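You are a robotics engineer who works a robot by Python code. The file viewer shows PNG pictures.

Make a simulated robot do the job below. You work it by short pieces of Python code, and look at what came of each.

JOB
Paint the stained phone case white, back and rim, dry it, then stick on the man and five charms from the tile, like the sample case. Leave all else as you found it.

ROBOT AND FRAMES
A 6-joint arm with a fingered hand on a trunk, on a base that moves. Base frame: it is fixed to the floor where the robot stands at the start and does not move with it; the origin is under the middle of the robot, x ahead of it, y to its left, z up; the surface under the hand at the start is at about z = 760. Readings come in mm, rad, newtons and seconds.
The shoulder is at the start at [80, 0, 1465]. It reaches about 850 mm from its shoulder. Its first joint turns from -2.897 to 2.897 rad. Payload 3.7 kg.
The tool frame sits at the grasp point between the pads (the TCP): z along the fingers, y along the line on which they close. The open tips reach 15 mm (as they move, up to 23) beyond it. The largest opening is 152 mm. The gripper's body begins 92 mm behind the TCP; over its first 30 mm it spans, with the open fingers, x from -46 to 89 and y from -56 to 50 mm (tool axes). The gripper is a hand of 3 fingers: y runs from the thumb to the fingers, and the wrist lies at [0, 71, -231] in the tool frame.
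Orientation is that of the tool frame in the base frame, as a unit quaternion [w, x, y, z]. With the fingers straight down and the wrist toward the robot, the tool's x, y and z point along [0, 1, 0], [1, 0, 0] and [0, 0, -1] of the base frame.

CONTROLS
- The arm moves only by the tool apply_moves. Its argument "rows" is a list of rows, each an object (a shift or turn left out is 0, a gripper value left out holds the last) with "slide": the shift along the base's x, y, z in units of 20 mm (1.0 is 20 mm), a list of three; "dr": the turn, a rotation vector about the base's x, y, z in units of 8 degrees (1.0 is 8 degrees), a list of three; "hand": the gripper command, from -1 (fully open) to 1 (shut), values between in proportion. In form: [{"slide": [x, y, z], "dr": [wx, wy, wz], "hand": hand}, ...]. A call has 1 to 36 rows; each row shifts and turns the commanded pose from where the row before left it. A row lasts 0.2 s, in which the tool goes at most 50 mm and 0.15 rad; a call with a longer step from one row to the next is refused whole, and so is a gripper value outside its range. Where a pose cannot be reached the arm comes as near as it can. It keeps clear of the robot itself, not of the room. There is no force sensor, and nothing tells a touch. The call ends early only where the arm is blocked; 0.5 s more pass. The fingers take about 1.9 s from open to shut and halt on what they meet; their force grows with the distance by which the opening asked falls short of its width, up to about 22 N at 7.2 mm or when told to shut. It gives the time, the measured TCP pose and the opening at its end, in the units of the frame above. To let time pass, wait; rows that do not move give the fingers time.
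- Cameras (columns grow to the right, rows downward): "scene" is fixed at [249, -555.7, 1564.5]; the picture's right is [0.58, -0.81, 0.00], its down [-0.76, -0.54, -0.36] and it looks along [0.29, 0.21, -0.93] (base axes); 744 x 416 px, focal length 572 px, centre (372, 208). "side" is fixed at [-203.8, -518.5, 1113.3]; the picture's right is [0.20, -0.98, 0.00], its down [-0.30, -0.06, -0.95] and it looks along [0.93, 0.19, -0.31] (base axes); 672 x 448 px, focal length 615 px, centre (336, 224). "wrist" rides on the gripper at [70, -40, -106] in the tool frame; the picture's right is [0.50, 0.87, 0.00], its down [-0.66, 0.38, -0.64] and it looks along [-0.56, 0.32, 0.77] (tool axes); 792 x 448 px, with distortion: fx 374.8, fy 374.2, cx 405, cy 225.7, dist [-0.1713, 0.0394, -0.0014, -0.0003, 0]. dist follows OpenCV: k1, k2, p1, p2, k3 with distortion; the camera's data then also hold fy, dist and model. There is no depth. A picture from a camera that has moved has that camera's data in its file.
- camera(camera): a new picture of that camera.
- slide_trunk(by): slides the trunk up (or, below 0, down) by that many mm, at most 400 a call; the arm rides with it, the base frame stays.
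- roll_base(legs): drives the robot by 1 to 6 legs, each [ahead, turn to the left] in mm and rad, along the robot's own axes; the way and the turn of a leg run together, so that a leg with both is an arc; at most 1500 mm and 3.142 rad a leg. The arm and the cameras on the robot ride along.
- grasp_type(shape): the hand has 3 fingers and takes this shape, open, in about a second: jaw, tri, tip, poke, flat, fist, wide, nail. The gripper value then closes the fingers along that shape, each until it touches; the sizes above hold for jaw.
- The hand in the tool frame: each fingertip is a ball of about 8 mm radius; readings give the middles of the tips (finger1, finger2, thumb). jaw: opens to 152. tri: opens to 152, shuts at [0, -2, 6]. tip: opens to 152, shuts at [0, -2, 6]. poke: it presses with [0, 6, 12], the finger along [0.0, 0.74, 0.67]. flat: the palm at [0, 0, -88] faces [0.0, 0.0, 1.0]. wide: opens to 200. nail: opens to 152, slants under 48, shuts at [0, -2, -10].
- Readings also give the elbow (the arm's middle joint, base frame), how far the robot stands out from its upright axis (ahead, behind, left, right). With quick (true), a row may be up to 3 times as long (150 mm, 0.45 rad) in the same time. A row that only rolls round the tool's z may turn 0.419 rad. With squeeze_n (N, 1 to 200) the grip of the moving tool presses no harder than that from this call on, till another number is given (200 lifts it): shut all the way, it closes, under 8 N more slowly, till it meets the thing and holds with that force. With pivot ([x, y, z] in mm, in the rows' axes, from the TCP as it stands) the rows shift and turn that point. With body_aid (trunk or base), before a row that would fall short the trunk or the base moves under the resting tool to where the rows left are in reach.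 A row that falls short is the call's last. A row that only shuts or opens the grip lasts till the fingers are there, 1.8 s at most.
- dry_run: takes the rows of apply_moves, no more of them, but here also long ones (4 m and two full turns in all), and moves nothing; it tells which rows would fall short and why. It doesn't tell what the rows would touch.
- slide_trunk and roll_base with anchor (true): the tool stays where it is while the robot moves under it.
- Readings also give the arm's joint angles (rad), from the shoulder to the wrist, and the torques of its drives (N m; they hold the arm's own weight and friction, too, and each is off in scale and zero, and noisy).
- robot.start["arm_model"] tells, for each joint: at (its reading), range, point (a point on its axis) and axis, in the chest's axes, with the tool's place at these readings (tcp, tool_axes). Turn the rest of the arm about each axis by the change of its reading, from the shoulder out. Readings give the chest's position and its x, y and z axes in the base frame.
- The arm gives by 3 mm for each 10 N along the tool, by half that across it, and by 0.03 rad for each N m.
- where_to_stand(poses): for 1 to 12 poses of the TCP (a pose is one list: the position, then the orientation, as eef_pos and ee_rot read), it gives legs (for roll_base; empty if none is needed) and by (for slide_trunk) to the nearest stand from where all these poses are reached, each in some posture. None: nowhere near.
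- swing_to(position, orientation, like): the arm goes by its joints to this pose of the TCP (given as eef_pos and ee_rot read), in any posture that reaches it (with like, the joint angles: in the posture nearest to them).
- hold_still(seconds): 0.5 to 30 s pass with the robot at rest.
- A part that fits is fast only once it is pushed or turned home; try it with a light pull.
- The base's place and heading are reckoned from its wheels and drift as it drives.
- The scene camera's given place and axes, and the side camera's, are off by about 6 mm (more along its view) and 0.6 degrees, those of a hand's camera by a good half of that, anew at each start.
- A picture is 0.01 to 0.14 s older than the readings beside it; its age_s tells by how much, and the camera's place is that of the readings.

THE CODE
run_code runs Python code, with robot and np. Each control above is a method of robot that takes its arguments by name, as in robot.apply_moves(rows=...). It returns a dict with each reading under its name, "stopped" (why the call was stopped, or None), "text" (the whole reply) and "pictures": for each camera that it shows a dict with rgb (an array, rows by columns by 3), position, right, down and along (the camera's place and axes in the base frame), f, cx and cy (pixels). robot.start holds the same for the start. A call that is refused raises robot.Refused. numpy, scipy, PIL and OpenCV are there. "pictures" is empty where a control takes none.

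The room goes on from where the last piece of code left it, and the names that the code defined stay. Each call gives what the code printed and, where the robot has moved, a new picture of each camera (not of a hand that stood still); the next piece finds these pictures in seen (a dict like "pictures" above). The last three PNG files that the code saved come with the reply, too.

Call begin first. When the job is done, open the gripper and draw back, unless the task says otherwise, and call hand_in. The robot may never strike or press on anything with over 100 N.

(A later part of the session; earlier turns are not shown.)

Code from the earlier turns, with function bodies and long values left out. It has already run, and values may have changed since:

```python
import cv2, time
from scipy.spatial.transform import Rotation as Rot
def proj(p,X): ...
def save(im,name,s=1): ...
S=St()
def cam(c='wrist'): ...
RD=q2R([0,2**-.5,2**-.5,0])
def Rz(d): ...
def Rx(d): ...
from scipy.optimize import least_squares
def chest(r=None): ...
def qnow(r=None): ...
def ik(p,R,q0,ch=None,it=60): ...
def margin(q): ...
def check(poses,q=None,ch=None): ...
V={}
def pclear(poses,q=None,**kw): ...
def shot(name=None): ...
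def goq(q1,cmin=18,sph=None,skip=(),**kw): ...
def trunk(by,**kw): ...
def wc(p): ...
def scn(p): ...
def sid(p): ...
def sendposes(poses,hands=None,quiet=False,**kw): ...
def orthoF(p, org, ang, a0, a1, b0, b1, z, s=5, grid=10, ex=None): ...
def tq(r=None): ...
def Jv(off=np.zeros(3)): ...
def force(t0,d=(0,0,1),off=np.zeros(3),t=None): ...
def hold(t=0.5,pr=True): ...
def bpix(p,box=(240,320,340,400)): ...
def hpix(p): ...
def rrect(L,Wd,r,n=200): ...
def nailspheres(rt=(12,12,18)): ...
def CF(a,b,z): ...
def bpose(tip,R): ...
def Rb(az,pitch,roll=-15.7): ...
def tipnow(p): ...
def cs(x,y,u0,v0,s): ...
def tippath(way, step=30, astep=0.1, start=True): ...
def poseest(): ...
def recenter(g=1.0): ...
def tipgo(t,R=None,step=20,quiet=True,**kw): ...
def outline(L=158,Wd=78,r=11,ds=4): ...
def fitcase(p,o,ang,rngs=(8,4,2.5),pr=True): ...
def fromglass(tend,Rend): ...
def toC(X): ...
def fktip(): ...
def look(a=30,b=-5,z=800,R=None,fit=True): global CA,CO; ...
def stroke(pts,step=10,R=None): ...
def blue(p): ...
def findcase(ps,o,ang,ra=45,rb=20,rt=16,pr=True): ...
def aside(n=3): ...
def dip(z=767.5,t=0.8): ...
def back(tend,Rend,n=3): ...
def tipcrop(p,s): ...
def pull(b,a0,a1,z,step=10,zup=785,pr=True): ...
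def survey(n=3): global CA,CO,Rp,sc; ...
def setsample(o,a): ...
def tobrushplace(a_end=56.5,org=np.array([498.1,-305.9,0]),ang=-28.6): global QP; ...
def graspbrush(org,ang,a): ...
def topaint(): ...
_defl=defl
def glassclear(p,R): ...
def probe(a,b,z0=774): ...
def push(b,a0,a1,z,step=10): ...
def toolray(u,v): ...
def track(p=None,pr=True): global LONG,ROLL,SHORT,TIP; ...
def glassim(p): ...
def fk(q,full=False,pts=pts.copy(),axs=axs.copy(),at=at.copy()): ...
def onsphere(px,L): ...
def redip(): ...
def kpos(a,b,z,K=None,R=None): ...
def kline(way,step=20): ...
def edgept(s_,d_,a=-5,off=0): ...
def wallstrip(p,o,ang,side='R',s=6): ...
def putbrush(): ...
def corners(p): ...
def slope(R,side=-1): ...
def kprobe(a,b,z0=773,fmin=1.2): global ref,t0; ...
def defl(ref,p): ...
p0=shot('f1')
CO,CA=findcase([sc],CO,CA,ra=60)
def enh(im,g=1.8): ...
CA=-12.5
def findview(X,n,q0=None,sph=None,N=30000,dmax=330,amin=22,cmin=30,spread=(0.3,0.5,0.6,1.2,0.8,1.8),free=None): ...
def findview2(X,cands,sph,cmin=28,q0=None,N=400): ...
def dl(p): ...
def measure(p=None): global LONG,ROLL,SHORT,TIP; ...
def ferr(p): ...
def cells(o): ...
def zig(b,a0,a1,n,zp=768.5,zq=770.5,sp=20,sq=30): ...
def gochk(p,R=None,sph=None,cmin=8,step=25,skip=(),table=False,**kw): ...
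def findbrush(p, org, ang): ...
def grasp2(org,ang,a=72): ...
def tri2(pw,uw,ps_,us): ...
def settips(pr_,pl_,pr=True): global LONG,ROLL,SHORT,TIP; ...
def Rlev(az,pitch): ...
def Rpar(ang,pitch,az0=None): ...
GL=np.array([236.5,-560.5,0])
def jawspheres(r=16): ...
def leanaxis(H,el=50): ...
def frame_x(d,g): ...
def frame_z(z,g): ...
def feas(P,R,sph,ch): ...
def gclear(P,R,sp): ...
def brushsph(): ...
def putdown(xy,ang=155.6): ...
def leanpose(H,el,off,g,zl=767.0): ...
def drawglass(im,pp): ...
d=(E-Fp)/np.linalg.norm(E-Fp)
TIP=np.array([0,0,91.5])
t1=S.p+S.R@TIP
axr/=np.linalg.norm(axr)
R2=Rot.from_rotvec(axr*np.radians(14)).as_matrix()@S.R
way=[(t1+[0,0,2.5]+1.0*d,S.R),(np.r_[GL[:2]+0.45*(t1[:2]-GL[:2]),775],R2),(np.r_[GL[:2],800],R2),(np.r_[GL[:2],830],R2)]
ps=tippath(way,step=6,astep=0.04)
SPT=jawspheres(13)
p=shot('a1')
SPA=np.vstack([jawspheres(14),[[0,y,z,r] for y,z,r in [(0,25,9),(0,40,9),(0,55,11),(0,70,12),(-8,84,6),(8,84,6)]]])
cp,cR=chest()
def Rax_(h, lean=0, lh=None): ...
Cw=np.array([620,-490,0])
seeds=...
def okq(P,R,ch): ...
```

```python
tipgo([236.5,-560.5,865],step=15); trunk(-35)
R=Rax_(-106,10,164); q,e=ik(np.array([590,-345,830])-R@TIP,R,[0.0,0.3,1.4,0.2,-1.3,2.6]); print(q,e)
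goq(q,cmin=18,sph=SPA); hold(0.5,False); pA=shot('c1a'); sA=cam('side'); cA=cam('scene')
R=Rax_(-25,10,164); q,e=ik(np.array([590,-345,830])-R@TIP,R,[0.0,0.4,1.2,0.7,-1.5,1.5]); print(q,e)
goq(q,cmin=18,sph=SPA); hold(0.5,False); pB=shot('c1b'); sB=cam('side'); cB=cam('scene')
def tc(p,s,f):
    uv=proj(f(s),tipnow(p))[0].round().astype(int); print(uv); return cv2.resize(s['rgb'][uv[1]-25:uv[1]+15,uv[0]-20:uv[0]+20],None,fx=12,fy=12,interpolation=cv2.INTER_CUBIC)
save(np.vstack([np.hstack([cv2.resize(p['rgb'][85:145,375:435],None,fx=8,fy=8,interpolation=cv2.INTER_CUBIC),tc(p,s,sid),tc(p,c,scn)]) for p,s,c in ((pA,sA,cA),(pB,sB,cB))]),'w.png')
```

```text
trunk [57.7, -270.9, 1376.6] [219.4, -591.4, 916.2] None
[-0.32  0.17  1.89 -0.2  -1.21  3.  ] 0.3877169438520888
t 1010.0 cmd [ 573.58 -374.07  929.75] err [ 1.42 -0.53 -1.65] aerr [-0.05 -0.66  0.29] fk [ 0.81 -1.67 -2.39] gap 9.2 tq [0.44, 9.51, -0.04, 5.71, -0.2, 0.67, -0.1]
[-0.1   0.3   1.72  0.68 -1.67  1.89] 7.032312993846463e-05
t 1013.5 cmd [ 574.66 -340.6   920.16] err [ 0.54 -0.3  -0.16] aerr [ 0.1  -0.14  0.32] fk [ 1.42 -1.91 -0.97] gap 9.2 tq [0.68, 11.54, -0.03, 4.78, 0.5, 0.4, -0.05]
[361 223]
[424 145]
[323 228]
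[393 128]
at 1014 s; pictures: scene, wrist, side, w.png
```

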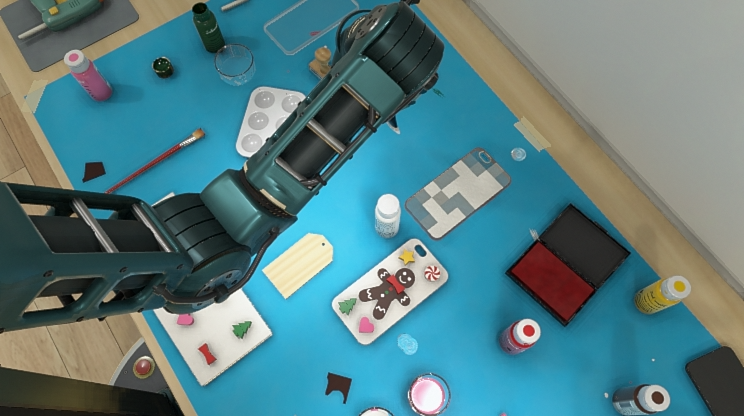

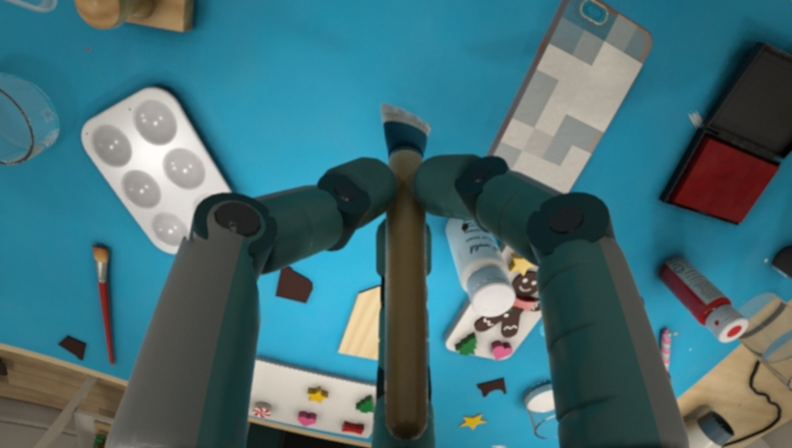

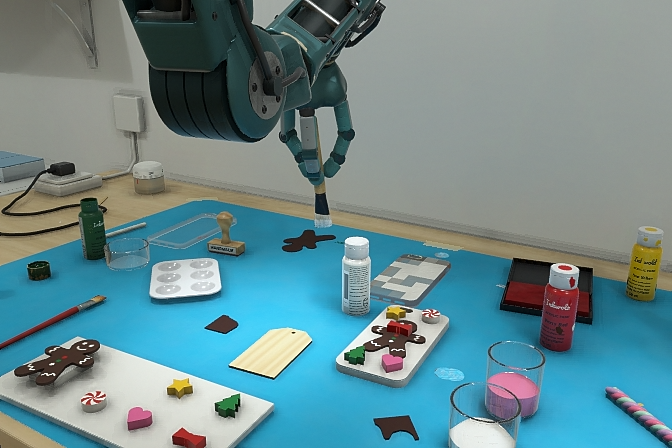

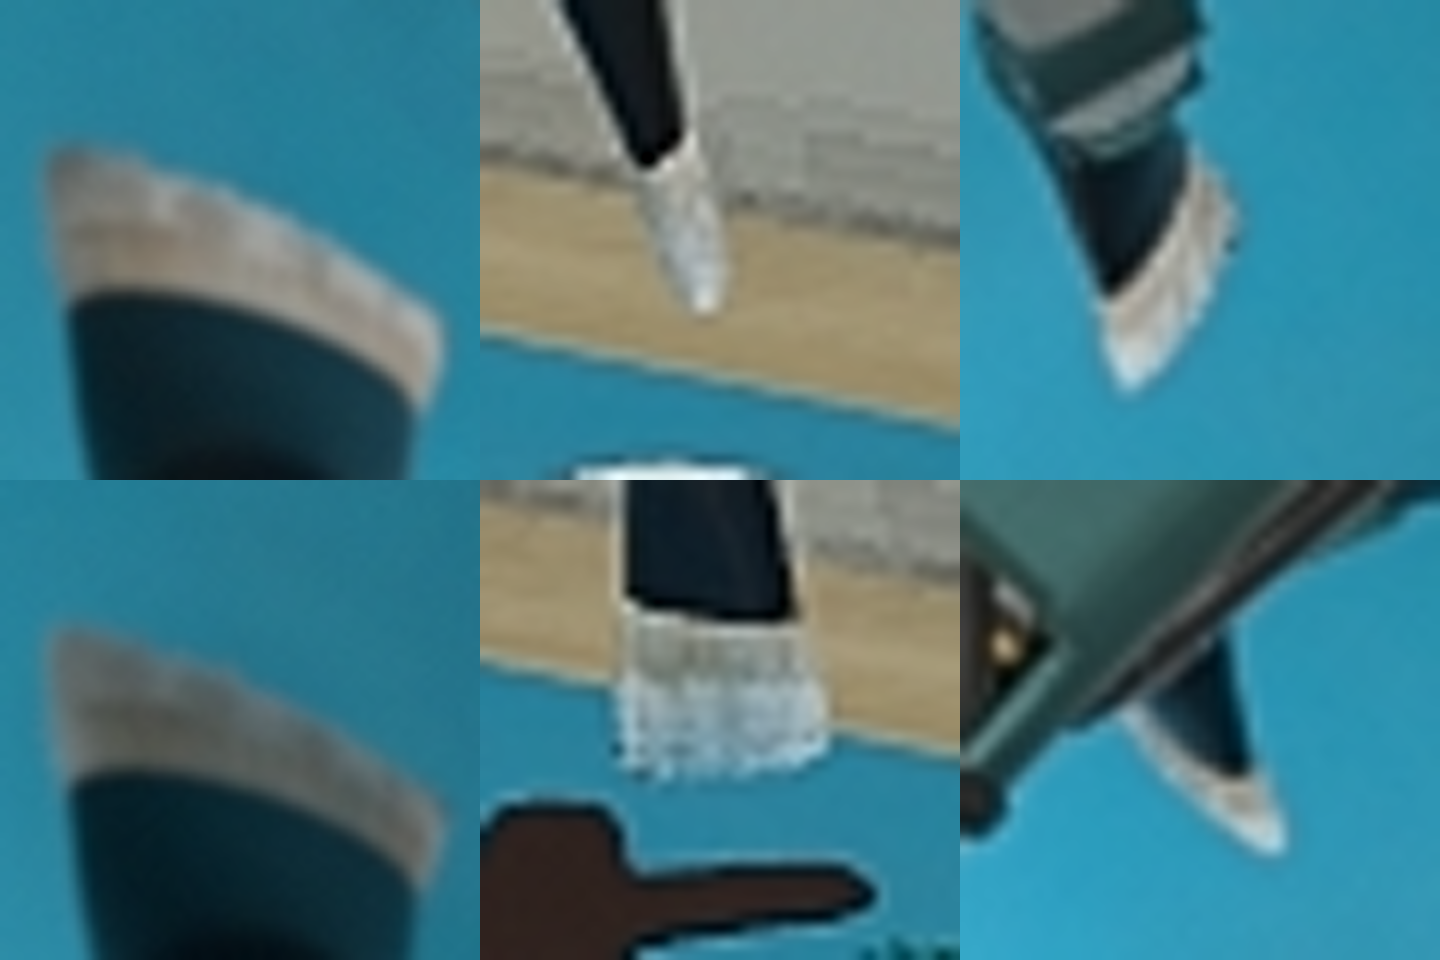

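```python
def fitpt(obs,x0):
    f=lambda x:np.concatenate([(proj(c,p['Tp']+p['TR']@x)[0]-uv)*w for p,c,uv,w in obs]); r=least_squares(f,x0); print(r.x,r.fun); return r.x
CL=fitpt([(pB,wc(pB),(381.0,103.0),1),(pB,sid(sB),(314.6,227.1),1),(pA,scn(cA),(426.8,137.4),1)],[0,-14,93])
CS=fitpt([(pB,wc(pB),(429.9,126.0),1),(pB,sid(sB),(331.8,225.0),1),(pA,scn(cA),(417.5,152.3),1),(pB,scn(cB),(399.2,133.7),1),(pA,sid(sA),(359.3,224.0),1)],[0,14,88])
print(np.linalg.norm(CL-CS),(CL+CS)/2)
def hend(p):
    # handle end in the wrist picture
    im=cv2.GaussianBlur(p['rgb'].astype(np.float32),(0,0),1.0); F=(im[...,0]-im[...,2])/(im[...,0]+im[...,2]+8)
    return F
Fq=hend(pB); save(np.clip((Fq[200:448,330:490]+0.5)*255,0,255).astype(np.uint8),'w.png',3)
```

```text
[ -2.78 -11.95  91.91] [-0.39  0.13  0.59 -0.18  0.17  0.52]
[ 1.81 15.75 84.58] [-0.12 -0.24  0.48  0.27  0.19 -0.18  0.2   0.59 -0.6  -0.64]
29.015691021949706 [-0.49  1.9  88.24]
at 1014 s; pictures: w.png
```

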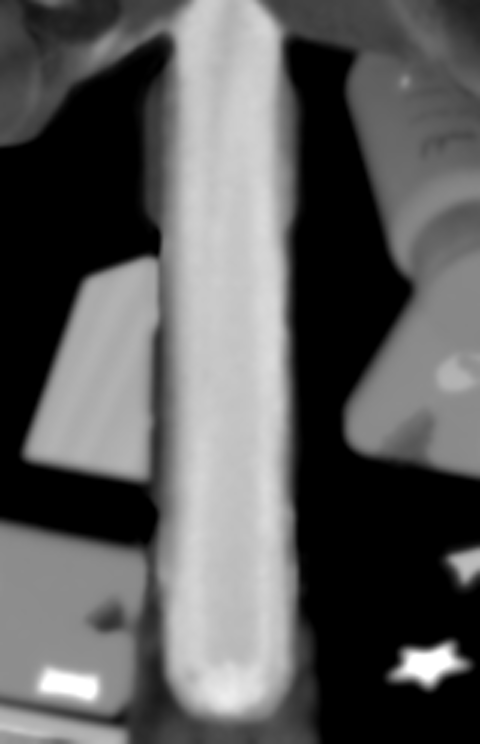

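```python
TIP=(CL+CS)/2; EDG=(CS-CL)/np.linalg.norm(CS-CL)
def hend(p):
    im=cv2.GaussianBlur(p['rgb'][360:448,350:470].astype(np.float32),(0,0),1.0); F=cv2.resize((im[...,0]-im[...,2])/(im[...,0]+im[...,2]+8),None,fx=4,fy=4,interpolation=cv2.INTER_LINEAR)
    m=(F>0.08).astype(np.uint8); m=cv2.morphologyEx(m,cv2.MORPH_OPEN,cv2.getStructuringElement(cv2.MORPH_ELLIPSE,(81,81)))
    n,lab,st,cen=cv2.connectedComponentsWithStats(m); k=1+np.argmin([abs(c[0]-225)+ (1e3 if s_[4]<8000 else 0) for c,s_ in zip(cen[1:],st[1:])])
    y,x=np.nonzero(lab==k); yb=y.max(); return np.array([x[y>yb-80].mean()/4+350,yb/4+360])
H0=hend(pB); print(H0,hend(pA))
def toolproj(X):
    p=pB; return proj(wc(p),p['Tp']+p['TR']@X)[0]
EN=np.array([0.5,-1.8,-74.]); JE=np.stack([toolproj(EN+e)-toolproj(EN) for e in np.eye(3)],1); print(JE,toolproj(EN))
def dtip(p,h0=None):
    # shift of the tip in the tool frame, from the handle end
    return -np.linalg.solve(JE[:,:2],hend(p)-(H0 if h0 is None else h0))*82/80
def Rflat(nh,lean=0,along=None):
    # flat's normal (tool +x side) toward heading nh; top leaning by `lean` toward nh; `along`: extra lean in the flat's plane toward the short corner (None: edge level)
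    ez=np.array([0,0,1.]); ey=EDG-ez*EDG[2]; ey/=np.linalg.norm(ey); B=np.stack([np.cross(ey,ez),ey,ez],1)
    al=np.degrees(np.arcsin(-EDG[2])) if along is None else along
    return Rax_(nh,lean)@Rx(al)@B.T
R=Rflat(CA-90,35); print(Rz(CA).T@R@(CS-CL),Rz(CA).T@R[:,2])
for a in (-66,0,66):
    for nh,ln in ((CA-90,35),(CA-90,-35),(CA,-35),(CA+180,35),(CA,25),(CA+180,-25)):
        R=Rflat(nh,ln); print(a,round(nh-CA),ln,feas(CF(a,0,768)-R@TIP,R,SPA[:-4],chest()))
```

```text
[406.32 438.5 ] [406.45 438.75]
[[ 2.39  4.31  0.09]
 [-1.45  0.84 -4.79]] [393.11 436.26]
[-29.02  -0.    -0.  ] [ 0.25  0.55 -0.79]
-66 -90 35 (5.9, array([ 0.55,  0.11,  1.49,  0.89, -1.05,  2.77]))
-66 -90 -35 (-10.0, array([-0.54,  0.02,  1.54, -1.06, -1.01, -2.48]))
-66 0 -35 (-7.8, array([ 0.58,  0.02,  1.55,  1.14, -1.72,  0.87]))
-66 180 35 (-10.0, array([-0.47, -0.05,  1.67, -1.01, -1.69, -0.77]))
-66 0 25 (-99, None)
-66 180 -25 (-99, None)
0 -90 35 (37.2, array([ 0.46,  0.28,  1.24,  0.88, -0.93,  2.78]))
0 -90 -35 (35.8, array([-0.46,  0.21,  1.31, -1.07, -0.92, -2.47]))
0 0 -35 (31.0, array([ 0.47,  0.19,  1.34,  1.14, -1.6 ,  0.88]))
0 180 35 (11.4, array([-0.39,  0.14,  1.45, -1.01, -1.6 , -0.78]))
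0 0 25 (-99, None)
0 180 -25 (-99, None)
66 -90 35 (37.2, array([ 0.38,  0.51,  0.87,  0.95, -0.78,  2.69]))
66 -90 -35 (38.1, array([-0.4 ,  0.43,  0.96, -1.15, -0.81, -2.36]))
66 0 -35 (38.1, array([ 0.39,  0.39,  1.03,  1.15, -1.49,  0.82]))
66 180 35 (6.8, array([-0.34,  0.34,  1.15, -1.01, -1.51, -0.73]))
66 0 25 (-99, None)
66 180 -25 (-99, None)
at 1014 s; pictures: none, as the robot has not moved
```

```python
def goto(tip,R,seed=None,cmin=15):
    P=np.array(tip,float)-R@TIP; sol=[]
    for s_ in ([qnow()] if seed is None else [np.array(seed)])+seeds:
        q,e=ik(P,R,s_)
        if e<1e-3 and margin(q)>0.08: sol.append(q); break
    assert sol,'no ik'
    goq(sol[0],cmin=cmin,sph=SPA,quiet=True); tipgo(tip,R)
def tline(way,R=None,step=15,cmin=5,run=True):
    R=S.R if R is None else R
    ps=tippath([(CF(*w),R) for w in way],step=step); ok,i=check(ps); c=pclear(ps,sph=SPA[:-4]); assert ok and c[0]>cmin,(i,c)
    if run: sendposes(ps,quiet=True)
Rp=Rflat(CA-90,35); goto(CF(0,-15,800),Rp); tline([(0,-15,777)]); ref=shot('k0'); h0=hend(ref); t0=tq(); print(h0,toC(fktip()))
for z in np.arange(774,764,-1.5):
    tline([(0,-15,z)]); p=shot(); print(z,toC(fktip()),toC(tipnow(p))[2].round(1),dtip(p,h0),round(force(t0,off=TIP),2))
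```

```text
[405.42 438.25] [  0.29 -17.2  775.36]
774.0 [ -0.14 -16.82 771.7 ] 772.3 [-0.2  -0.04] -0.15
772.5 [  0.16 -16.22 770.79] 770.2 [0.02 0.04] -0.1
771.0 [  0.98 -16.63 769.04] 768.4 [-1.35  0.42] 0.16
769.5 [  0.52 -16.19 767.71] 768.2 [-2.28  0.35] 0.59
768.0 [  1.21 -17.6  767.49] 767.8 [-3.93  0.25] 0.83
766.5 [  1.   -17.54 764.79] 765.1 [-7.27 -0.31] 0.97
765.0 [  0.85 -17.82 763.48] 763.4 [-10.01  -0.15] 1.32
at 1025 s; pictures: scene, wrist, side
```

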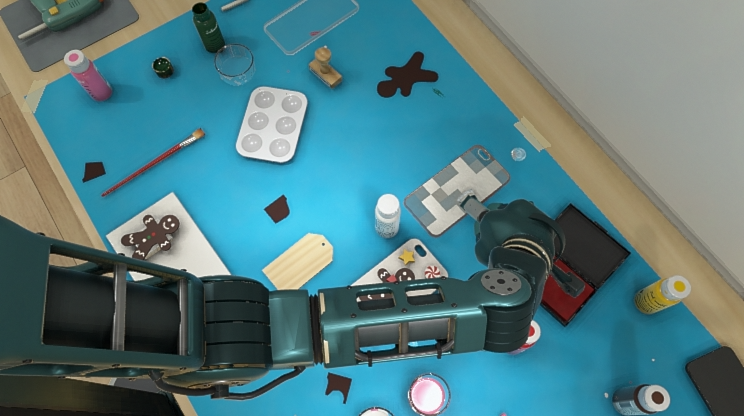

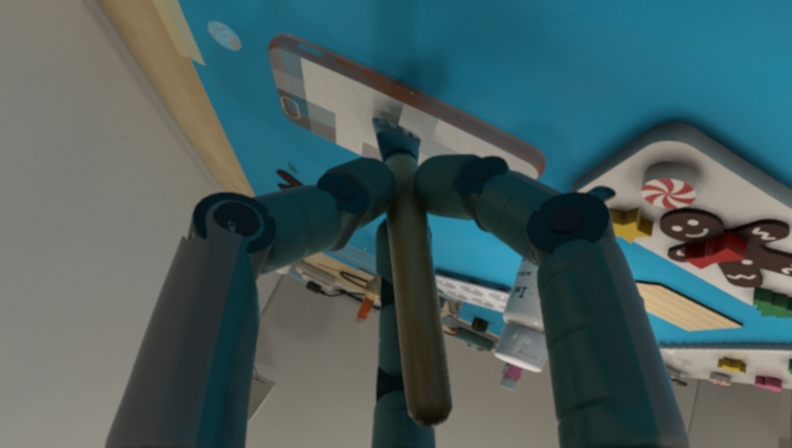

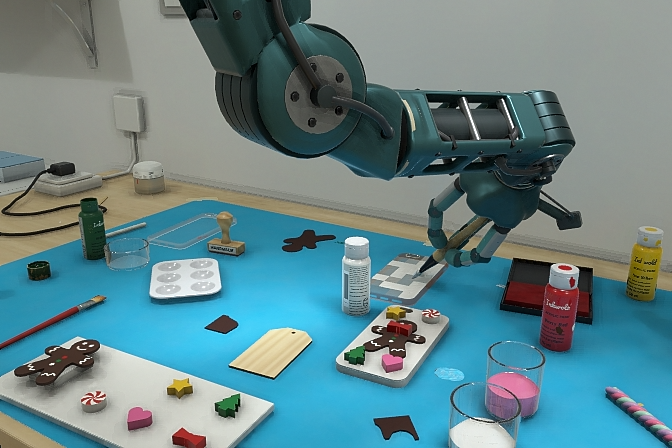

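```python
tline([(30,-30,765)],step=3); p=shot(); print(dtip(p,h0),round(force(t0,off=TIP),2))
sc=scn(cam('scene')); c1,a1=findcase([sc],CO,CA,ra=45,rb=30); print(toC(c1),a1)
```

```text
[-12.33   5.  ] 0.88
coarse 35.6 [ 606.84 -480.11] -15.292167337241729
case [ 606.78 -479.6 ] -15.3 grow 0.33 n 129 mad 0.16
[22.3  -4.03  0.  ] -15.298424618776671
at 1027 s; pictures: scene, wrist, side
```

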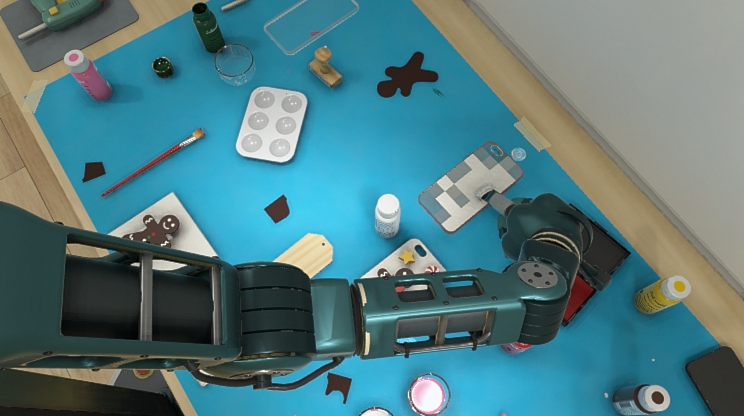

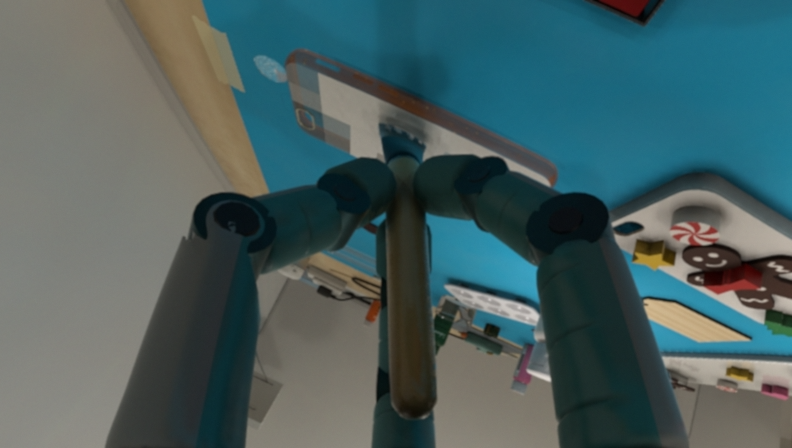

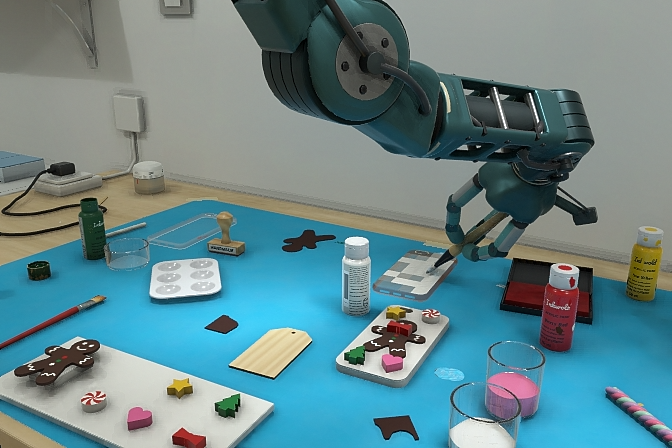

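```python
tline([(40,-68,765)],step=3); p=shot(); print(dtip(p,h0),round(force(t0,off=TIP),2))
tline([(38,-66,775),(38,-66,800)],step=8); hold(1,False); p=shot(); print(dtip(p,h0),hend(p),S.last['finger_gap'])
sc=scn(cam('scene')); c1,a1=findcase([sc],CF(30,-38,0),CA,ra=25,rb=25); print(toC(c1),a1); CO,CA=c1,a1
```

```text
[-11.99   3.76] 0.61
[-1.12  1.73] [400.73 435.25] 9.7
coarse 36.3 [ 608.92 -522.91] -20.29216733724173
case [ 608.19 -523.13] -19.99 grow 0.22 n 128 mad 0.22
[ 35.86 -45.42   0.  ] -19.993033072496328
at 1033 s; pictures: scene, wrist, side
```

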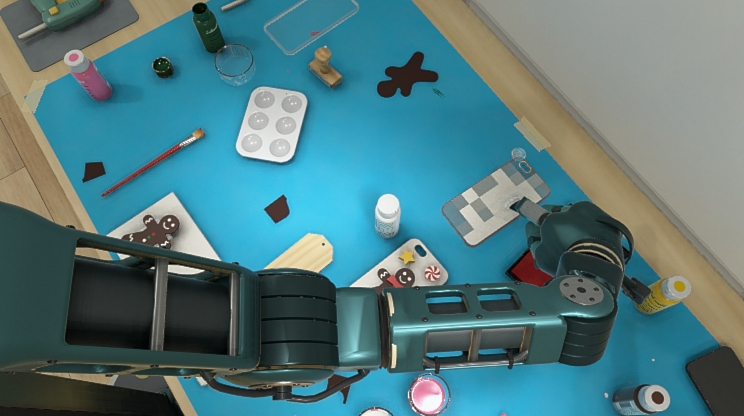

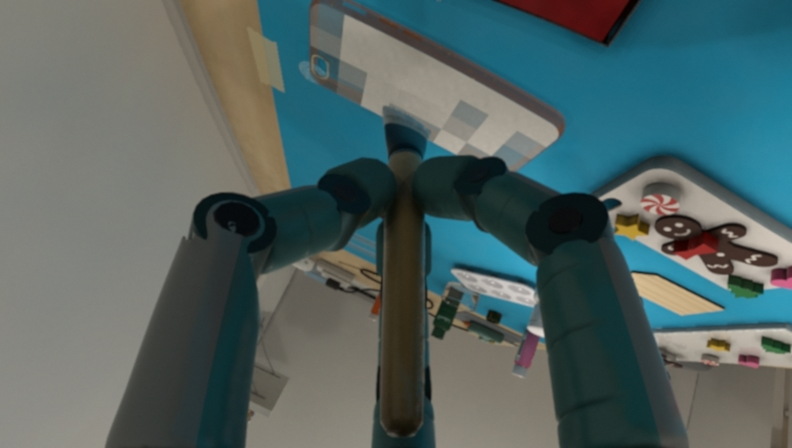

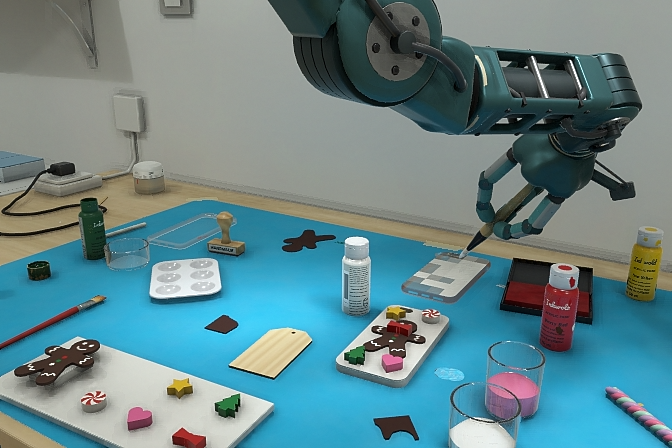

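```python
Rp=Rflat(CA-90,0); goto(CF(0,-52,800),Rp); tline([(0,-52,772)]); print(toC(fktip()))
for a in (-60,60): tline([(a,-52,772)]); print(toC(fktip()),toC(tipnow(shot())))
tline([(0,-52,772)]); p0=shot('w0'); h0=hend(p0); s0_=sid(cam('side'))
```

```text
Traceback (most recent call last):
  File "code152", line 1, in <module>
    Rp=Rflat(CA-90,0); goto(CF(0,-52,800),Rp); tline([(0,-52,772)]); print(toC(fktip()))
                       ~~~~^^^^^^^^^^^^^^^^^^
  File "code149", line 6, in goto
    assert sol,'no ik'
           ^^^
AssertionError: no ik
at 1033 s; pictures: none, as the robot has not moved
```

```python
for nh,ln,al in ((CA-90,0,None),(CA-90,8,None),(CA-90,0,22),(CA-85,0,None),(CA-80,0,None),(CA+90,0,-15)):
    R=Rflat(nh,ln,al); print(round(nh-CA),ln,al)
    for a,z in ((-62,765),(0,800),(0,765),(62,765)):
        P=CF(a,-45,z)-R@TIP; print('   ',a,z,[(q,round(e,3)) for q,e in (ik(P,R,[0.2,0.3,1.2,0.3,-0.8,2.8]),ik(P,R,[0.1,0.3,1.2,-0.1,-0.8,-2.8]))])
```

```text
-90 0 None
    -62 765 [(array([ 0.25,  0.08,  1.69,  0.14, -0.83,  3.  ]), np.float64(0.021)), (array([ 0.25,  0.09,  1.69,  0.14, -0.83, -3.  ]), np.float64(0.271))]
    0 800 [(array([ 0.21,  0.27,  1.57,  0.09, -0.89,  3.  ]), np.float64(0.087)), (array([ 0.21,  0.27,  1.57,  0.09, -0.89, -3.  ]), np.float64(0.206))]
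    0 765 [(array([ 0.21,  0.26,  1.44,  0.1 , -0.76,  3.  ]), np.float64(0.069)), (array([ 0.21,  0.27,  1.44,  0.1 , -0.76, -3.  ]), np.float64(0.223))]
    62 765 [(array([ 0.18,  0.47,  1.12,  0.08, -0.64,  3.  ]), np.float64(0.099)), (array([ 0.18,  0.47,  1.12,  0.08, -0.64, -3.  ]), np.float64(0.193))]
-90 8 None
    -62 765 [(array([ 0.37,  0.12,  1.64,  0.36, -0.88,  2.92]), np.float64(0.0)), (array([ 0.37,  0.13,  1.64,  0.36, -0.89, -3.  ]), np.float64(0.379))]
    0 800 [(array([ 0.31,  0.3 ,  1.51,  0.29, -0.92,  3.  ]), np.float64(0.008)), (array([ 0.31,  0.31,  1.51,  0.29, -0.92, -3.  ]), np.float64(0.284))]
    0 765 [(array([ 0.31,  0.3 ,  1.39,  0.33, -0.79,  2.96]), np.float64(0.0)), (array([ 0.31,  0.3 ,  1.39,  0.33, -0.8 , -3.  ]), np.float64(0.339))]
    62 765 [(array([ 0.27,  0.5 ,  1.05,  0.33, -0.65,  2.95]), np.float64(0.0)), (array([ 0.27,  0.51,  1.05,  0.33, -0.66, -3.  ]), np.float64(0.342))]
-90 0 22
    -62 765 [(array([ 0.28, -0.02,  1.73,  0.25, -0.65,  2.93]), np.float64(0.0)), (array([ 0.29, -0.02,  1.74,  0.24, -0.67, -3.  ]), np.float64(0.363))]
    0 800 [(array([ 0.23,  0.16,  1.64,  0.16, -0.73,  3.  ]), np.float64(0.037)), (array([ 0.23,  0.16,  1.64,  0.16, -0.74, -3.  ]), np.float64(0.254))]
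    0 765 [(array([ 0.23,  0.15,  1.51,  0.19, -0.6 ,  3.  ]), np.float64(0.0)), (array([ 0.23,  0.16,  1.52,  0.18, -0.61, -3.  ]), np.float64(0.291))]
    62 765 [(array([ 0.2 ,  0.35,  1.23,  0.15, -0.51,  3.  ]), np.float64(0.039)), (array([ 0.2 ,  0.35,  1.24,  0.15, -0.51, -3.  ]), np.float64(0.251))]
-85 0 None
    -62 765 [(array([ 0.29,  0.09,  1.68,  0.27, -0.85,  2.86]), np.float64(0.0)), (array([ 0.29,  0.11,  1.68,  0.27, -0.87, -3.  ]), np.float64(0.438))]
    0 800 [(array([ 0.24,  0.28,  1.55,  0.21, -0.9 ,  2.94]), np.float64(0.0)), (array([ 0.25,  0.29,  1.55,  0.21, -0.91, -3.  ]), np.float64(0.359))]
    0 765 [(array([ 0.24,  0.27,  1.43,  0.24, -0.78,  2.9 ]), np.float64(0.0)), (array([ 0.25,  0.28,  1.43,  0.24, -0.79, -3.  ]), np.float64(0.399))]
    62 765 [(array([ 0.21,  0.47,  1.11,  0.23, -0.65,  2.9 ]), np.float64(0.0)), (array([ 0.21,  0.49,  1.1 ,  0.23, -0.66, -3.  ]), np.float64(0.393))]
-80 0 None
    -62 765 [(array([ 0.33,  0.1 ,  1.66,  0.4 , -0.89,  2.71]), np.float64(0.0)), (array([ 0.33,  0.13,  1.66,  0.39, -0.92, -3.  ]), np.float64(0.591))]
    0 800 [(array([ 0.27,  0.29,  1.54,  0.33, -0.93,  2.8 ]), np.float64(0.0)), (array([ 0.28,  0.31,  1.53,  0.33, -0.95, -3.  ]), np.float64(0.504))]
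    0 765 [(array([ 0.27,  0.28,  1.41,  0.37, -0.8 ,  2.74]), np.float64(0.0)), (array([ 0.28,  0.31,  1.41,  0.36, -0.83, -3.  ]), np.float64(0.564))]
    62 765 [(array([ 0.24,  0.49,  1.08,  0.38, -0.67,  2.72]), np.float64(0.0)), (array([ 0.24,  0.52,  1.07,  0.37, -0.69, -3.  ]), np.float64(0.583))]
90 0 -15
    -62 765 [(array([ 0.23,  0.49,  1.21,  0.01, -2.01, -0.08]), np.float64(0.178)), (array([ 0.23,  0.49,  1.21,  0.01, -2.01, -0.08]), np.float64(0.178))]
    0 800 [(array([ 0.2 ,  0.73,  0.9 ,  0.02, -2.01, -0.05]), np.float64(0.08)), (array([ 0.2 ,  0.73,  0.9 ,  0.02, -2.01, -0.05]), np.float64(0.08))]
    0 765 [(array([ 0.2 ,  0.76,  0.7 ,  0.02, -1.9 , -0.05]), np.float64(0.0)), (array([ 0.2 ,  0.76,  0.7 ,  0.02, -1.9 , -0.05]), np.float64(0.0))]
    62 765 [(array([ 0.18,  1.09,  0.03,  0.03, -1.56, -0.04]), np.float64(0.128)), (array([ 0.18,  1.03,  0.18,  0.03, -1.64, -0.04]), np.float64(0.139))]
at 1033 s; pictures: none, as the robot has not moved
```

```python
Rp=Rflat(CA-81,0); goto(CF(0,-53,800),Rp); tline([(0,-53,772)]); print(toC(fktip()))
for a in (-60,60): tline([(a,-53,772)]); print(toC(fktip()),toC(tipnow(shot())))
tline([(0,-53,772)]); p0=shot('w0'); h0=hend(p0); s0_=sid(cam('side')); print(toC(fktip()),dtip(p0))
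```

```text
[  1.09 -53.63 770.54]
[-59.53 -53.93 769.76] [-59.56 -52.75 771.18]
[ 60.7  -53.76 769.19] [ 61.09 -53.47 768.67]
[ -0.41 -53.93 770.25] [-1.52  1.66]
at 1042 s; pictures: scene, wrist, side
```

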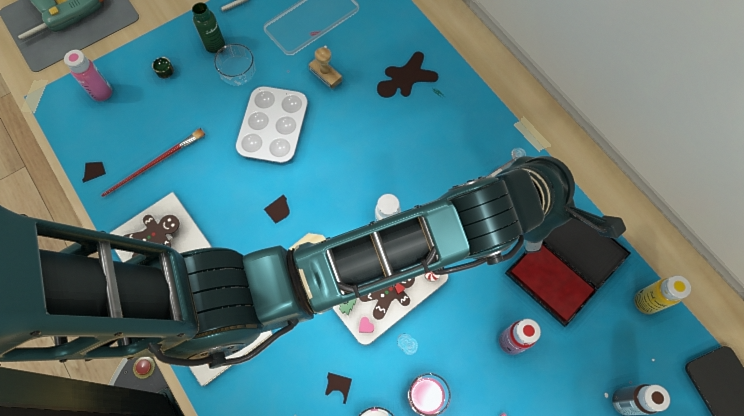

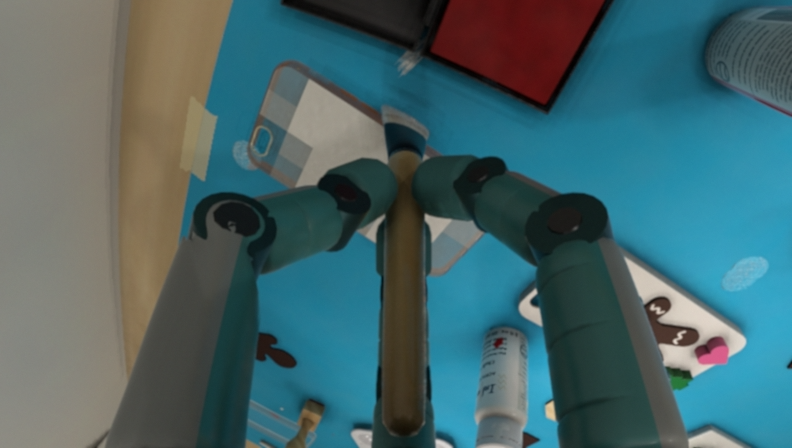

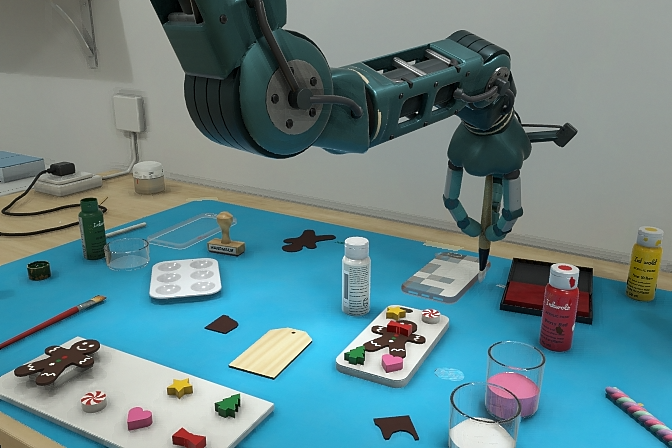

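```python
tline([(0,-50,767.5)],step=5); print(toC(fktip()))
tline([(0,-41,767.5)],step=4); p=shot(); print(toC(fktip()),dtip(p,h0))
b=-41
for blk in range(3):
    way=[]
    for k in range(8):
        b+=1.4; way.append((30*(-1)**k,b,767.5))
    way.append((0,b+0.7,767.5)); tline(way,step=20); p=shot(); print(toC(fktip()),dtip(p,h0))
tline([(0,b-12,767.5),(0,b-25,800)],step=10)
p=shot('w1'); s=sid(cam('side')); 
```

```text
[  0.38 -51.55 765.55]
[  0.45 -42.23 764.45] [ 0.62 -0.16]
[  0.33 -30.58 765.81] [-0.3   0.39]
[ -1.48 -19.08 765.52] [-0.98  0.44]
[ -3.33  -8.05 765.84] [-1.55  1.  ]
at 1067 s; pictures: scene, wrist, side
```

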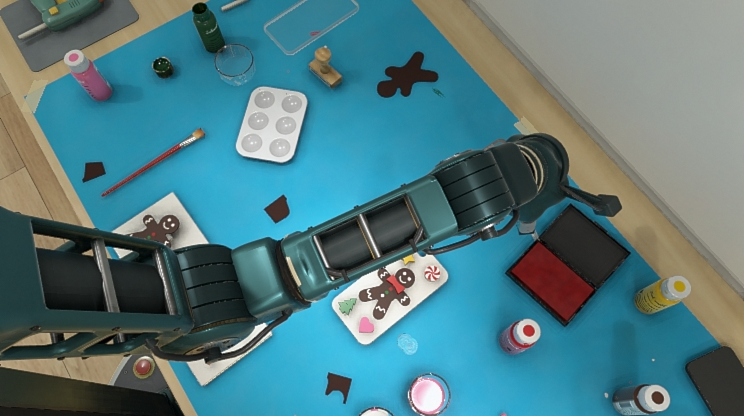

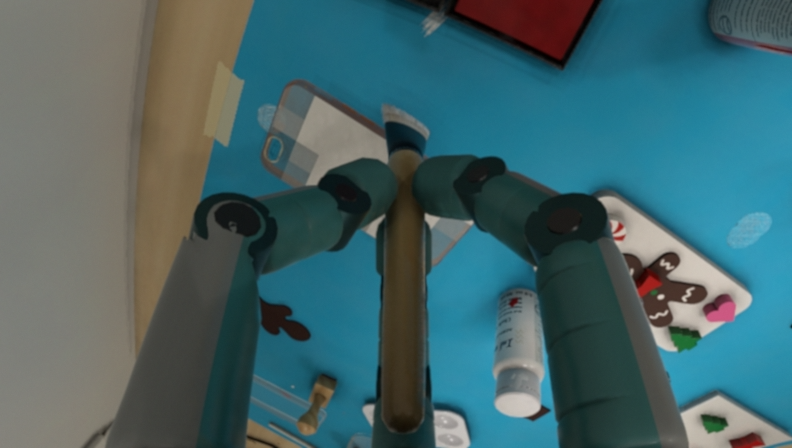

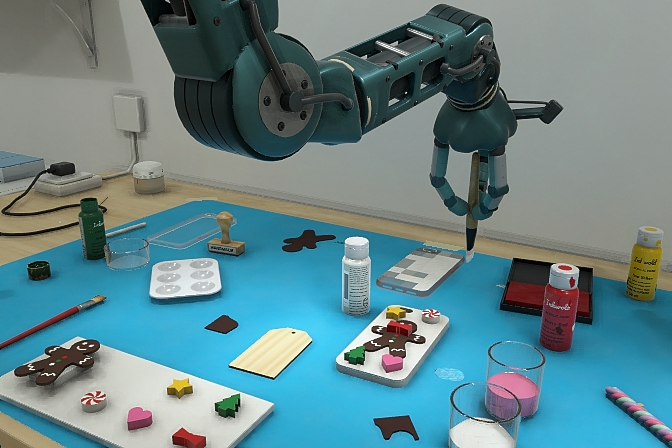

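```python
Rv=Rflat(CA-90,35); goto(CF(0,30,790),Rv); p=shot('w2')
sc=scn(cam('scene')); c1,a1=findcase([sc],CF(0,35,0),CA,ra=25,rb=20); print(toC(c1),a1); CO,CA=c1,a1
a_=wallstrip(wc(V['k0']),np.array([586.51,-469.47,0]),-16.3,'R',8); b_=wallstrip(wc(p),CO,CA,'R',8)
save(enh(np.vstack([a_,b_]),1.8),'w.png'); print(cells(orthoF(sc,CO,CA,-95,95,-55,55,770,4,0)))
```

```text
coarse 31.6 [ 620.58 -486.14] -18.99303307249633
case [ 619.49 -486.05] -19.17 grow 0.28 n 112 mad 0.17
[-2.06 38.71  0.  ] -19.17405262624531
[[ 64  62 121  95]
 [ 94 121 171 178]
 [172 168 105  65]
 [122 173 103  86]
 [123 185 173 162]
 [196 142 122 183]
 [124 198 190 188]
 [101  99 124 194]]
at 1069 s; pictures: scene, wrist, side, w.png
```

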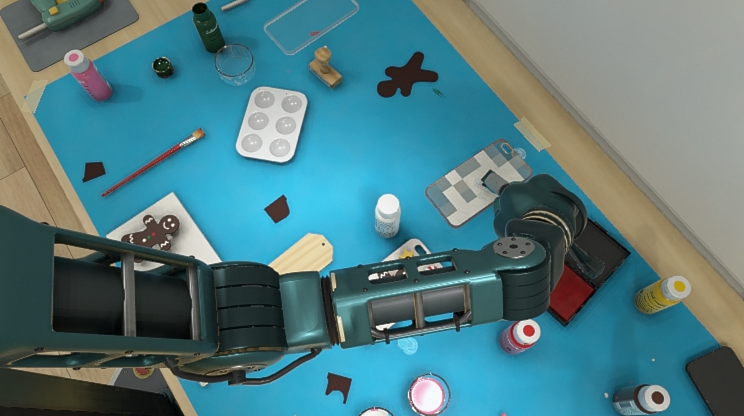

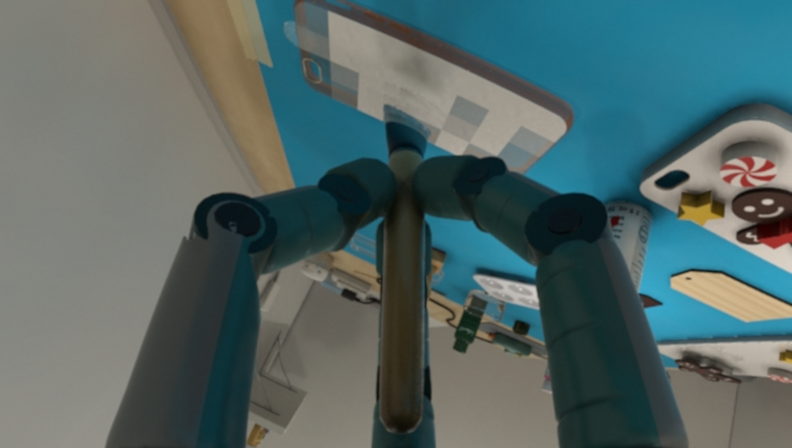

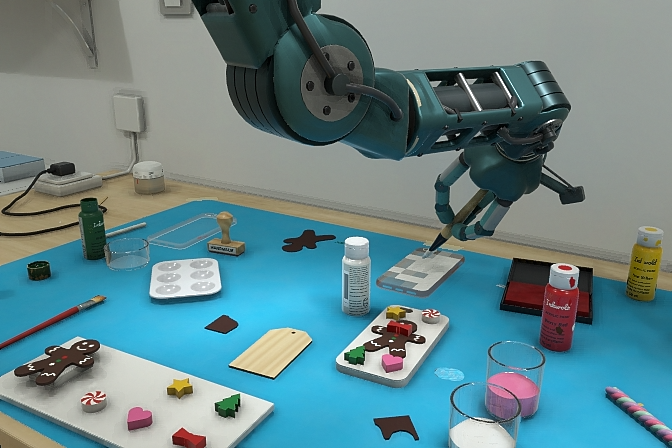

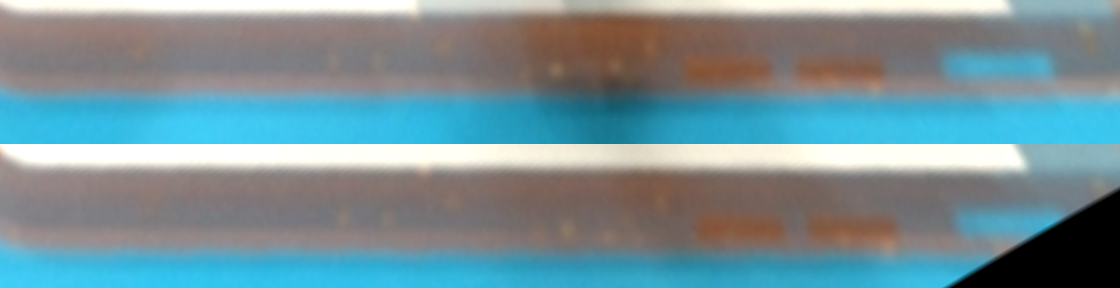

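```python
ink0=cam('scene')
s0c=scn(robot.start['pictures']['scene']) 
save(orthoF(scn(ink0),[600,-600],-19.1,-130,130,-140,160,765,3),'o.png')
Rp=Rflat(CA-81,0); tline([(0,30,800)]); goto(CF(0,55,800),Rp); tline([(0,55,772)]); tline([(0,54,767.5)],step=5); p0=shot(); h0=hend(p0); print(toC(fktip()),dtip(p0))
for b in (20,-10,-25):
    tline([(0,b,767.5)],step=5); p=shot(); print(toC(fktip()),dtip(p,h0))
```

```text
Traceback (most recent call last):
  File "code157", line 4, in <module>
    Rp=Rflat(CA-81,0); tline([(0,30,800)]); goto(CF(0,55,800),Rp); tline([(0,55,772)]); tline([(0,54,767.5)],step=5); p0=shot(); h0=hend(p0); print(toC(fktip()),dtip(p0))
                       ~~~~~^^^^^^^^^^^^^^
  File "code149", line 10, in tline
    ps=tippath([(CF(*w),R) for w in way],step=step); ok,i=check(ps); c=pclear(ps,sph=SPA[:-4]); assert ok and c[0]>cmin,(i,c)
                                                                                                       ^^^^^^^^^^^^^^^^
AssertionError: ((2, 3, np.float64(0.036), array([ 0.35,  0.3 ,  1.34,  0.72, -0.89,  3.  ])), (62.5, 'table', 31))
at 1069 s; pictures: o.png
```

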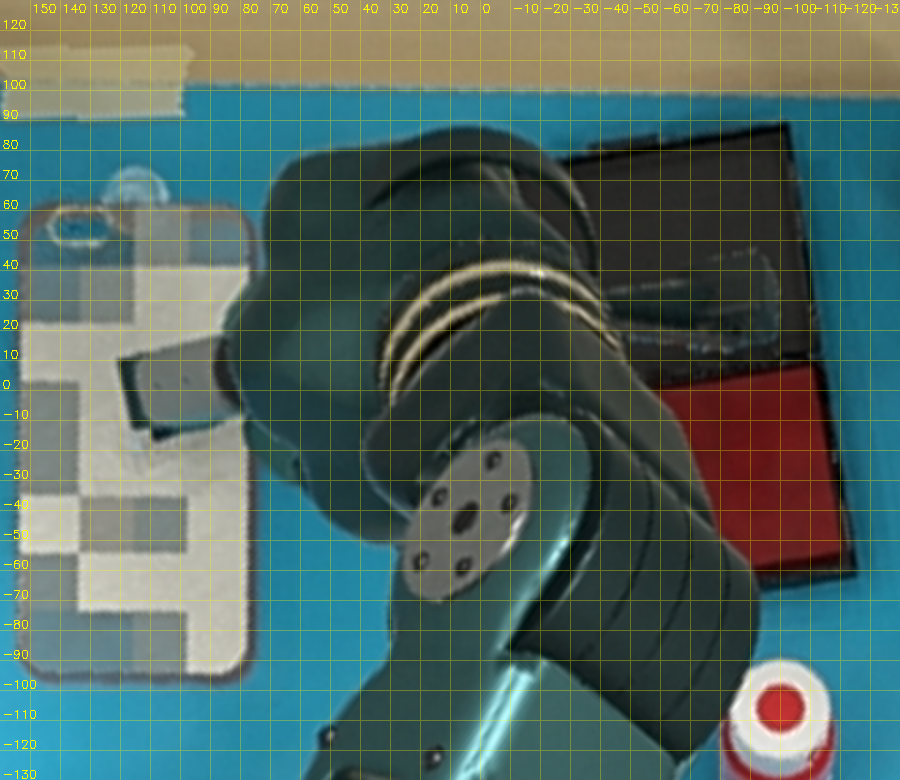

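```python
Rp=Rflat(CA-68,0); goto(CF(0,30,800),Rp); tline([(0,58,800)]); tline([(0,58,772)]); tline([(0,57,767.5)],step=5); p0=shot(); h0=hend(p0); print(toC(fktip()),dtip(p0))
for b in (20,-10,-25):
    tline([(5,b,767.5)],step=5); p=shot(); print(toC(fktip()),dtip(p,h0))
```

```text
[ -2.05  56.44 764.92] [-3.09  2.91]
[  4.59  19.55 765.53] [-0.59 -0.1 ]
[  4.12 -11.83 765.48] [-0.56 -0.04]
[  4.68 -24.86 765.72] [-0.79 -0.14]
at 1080 s; pictures: scene, wrist, side
```

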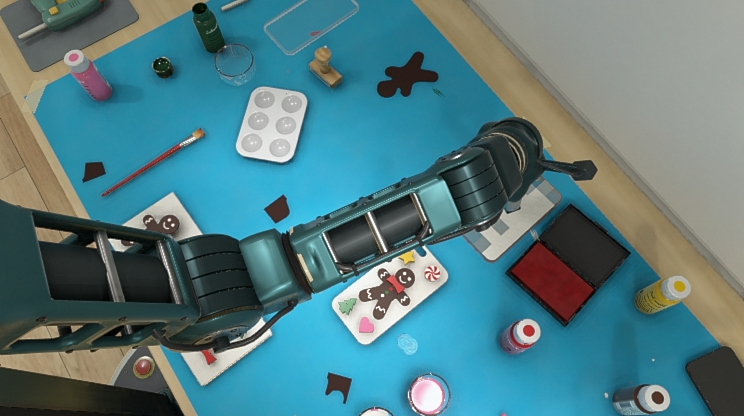

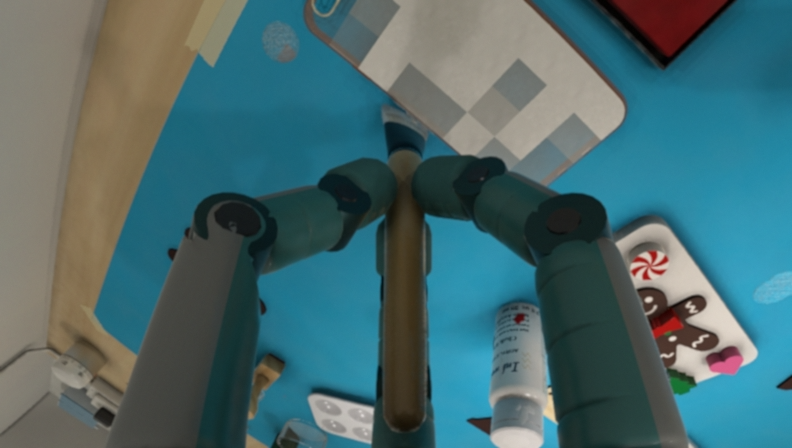

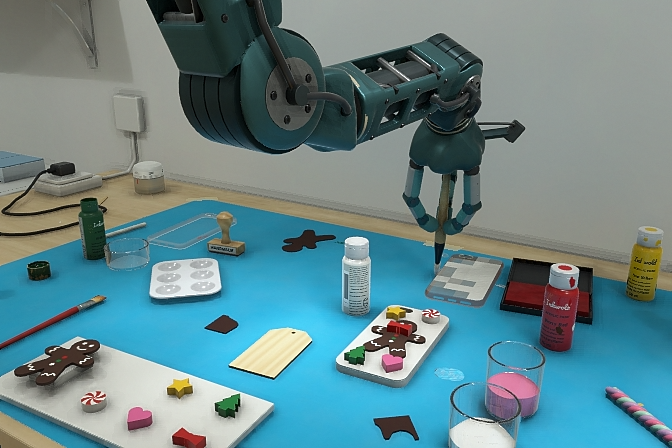

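```python
FP=np.array([-0.3,1.3,62.]); TIP0=TIP.copy(); CL0,CS0=CL.copy(),CS.copy()
def bstate(p):
    # tip shift (x, y) and slide along the handle, from the handle end and the ferrule
    m=np.r_[hend(p)-H0,_defl(pB,p,(389,113,421,153))]
    def f(x):
        o=[]
        for X in (EN,FP): o.append(toolproj(X+np.array([x[0],x[1],0])*(X[2]-6)/82+[0,0,x[2]])-toolproj(X))
        return np.concatenate(o)-m
    r=least_squares(f,np.zeros(3)); return r.x,round(float(np.abs(r.fun).max()),1)
for k in ('c1a','k0','w0','w1','w2'): print(k,bstate(V[k]))
print(bstate(p0),bstate(p))
```

```text
c1a (array([-0.01, -0.06, -0.04]), 0.4)
k0 (array([ 0.27, -0.05,  0.14]), 1.6)
w0 (array([-1.21,  1.32,  0.14]), 2.3)
w1 (array([-0.79,  1.22,  0.9 ]), 2.2)
w2 (array([-0.59,  1.78,  1.01]), 2.5)
(array([-0.74,  1.41,  0.93]), 3.0) (array([-1.2 ,  1.13,  1.05]), 2.5)
at 1080 s; pictures: none, as the robot has not moved
```

```python
inkref=cam('scene')
def inkshift():
    s=cam('scene'); return _defl(inkref,s,(548,296,590,330)),_defl(inkref,s,(600,228,636,270))
zc=768.3
for b in (-35,-42,-47,-52,-56,-60,-64):
    tline([(5,b,zc)],step=3); p=shot(); d=dtip(p,h0); sh=inkshift(); print(b,toC(fktip()),d,sh)
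    if np.linalg.norm(d)>12 or max(np.abs(sh[0]).max(),np.abs(sh[1]).max())>1.0: break
```

```text
-35 [  4.04 -35.03 766.4 ] [-0.43 -0.12] (array([0., 0.]), array([0., 0.]))
-42 [  3.93 -41.54 765.89] [-1.18 -0.19] (array([0.  , 0.25]), array([0.25, 0.5 ]))
-47 [  4.29 -47.49 767.06] [-1.63 -0.37] (array([2.  , 2.25]), array([2.75, 3.  ]))
at 1083 s; pictures: scene, wrist, side
```

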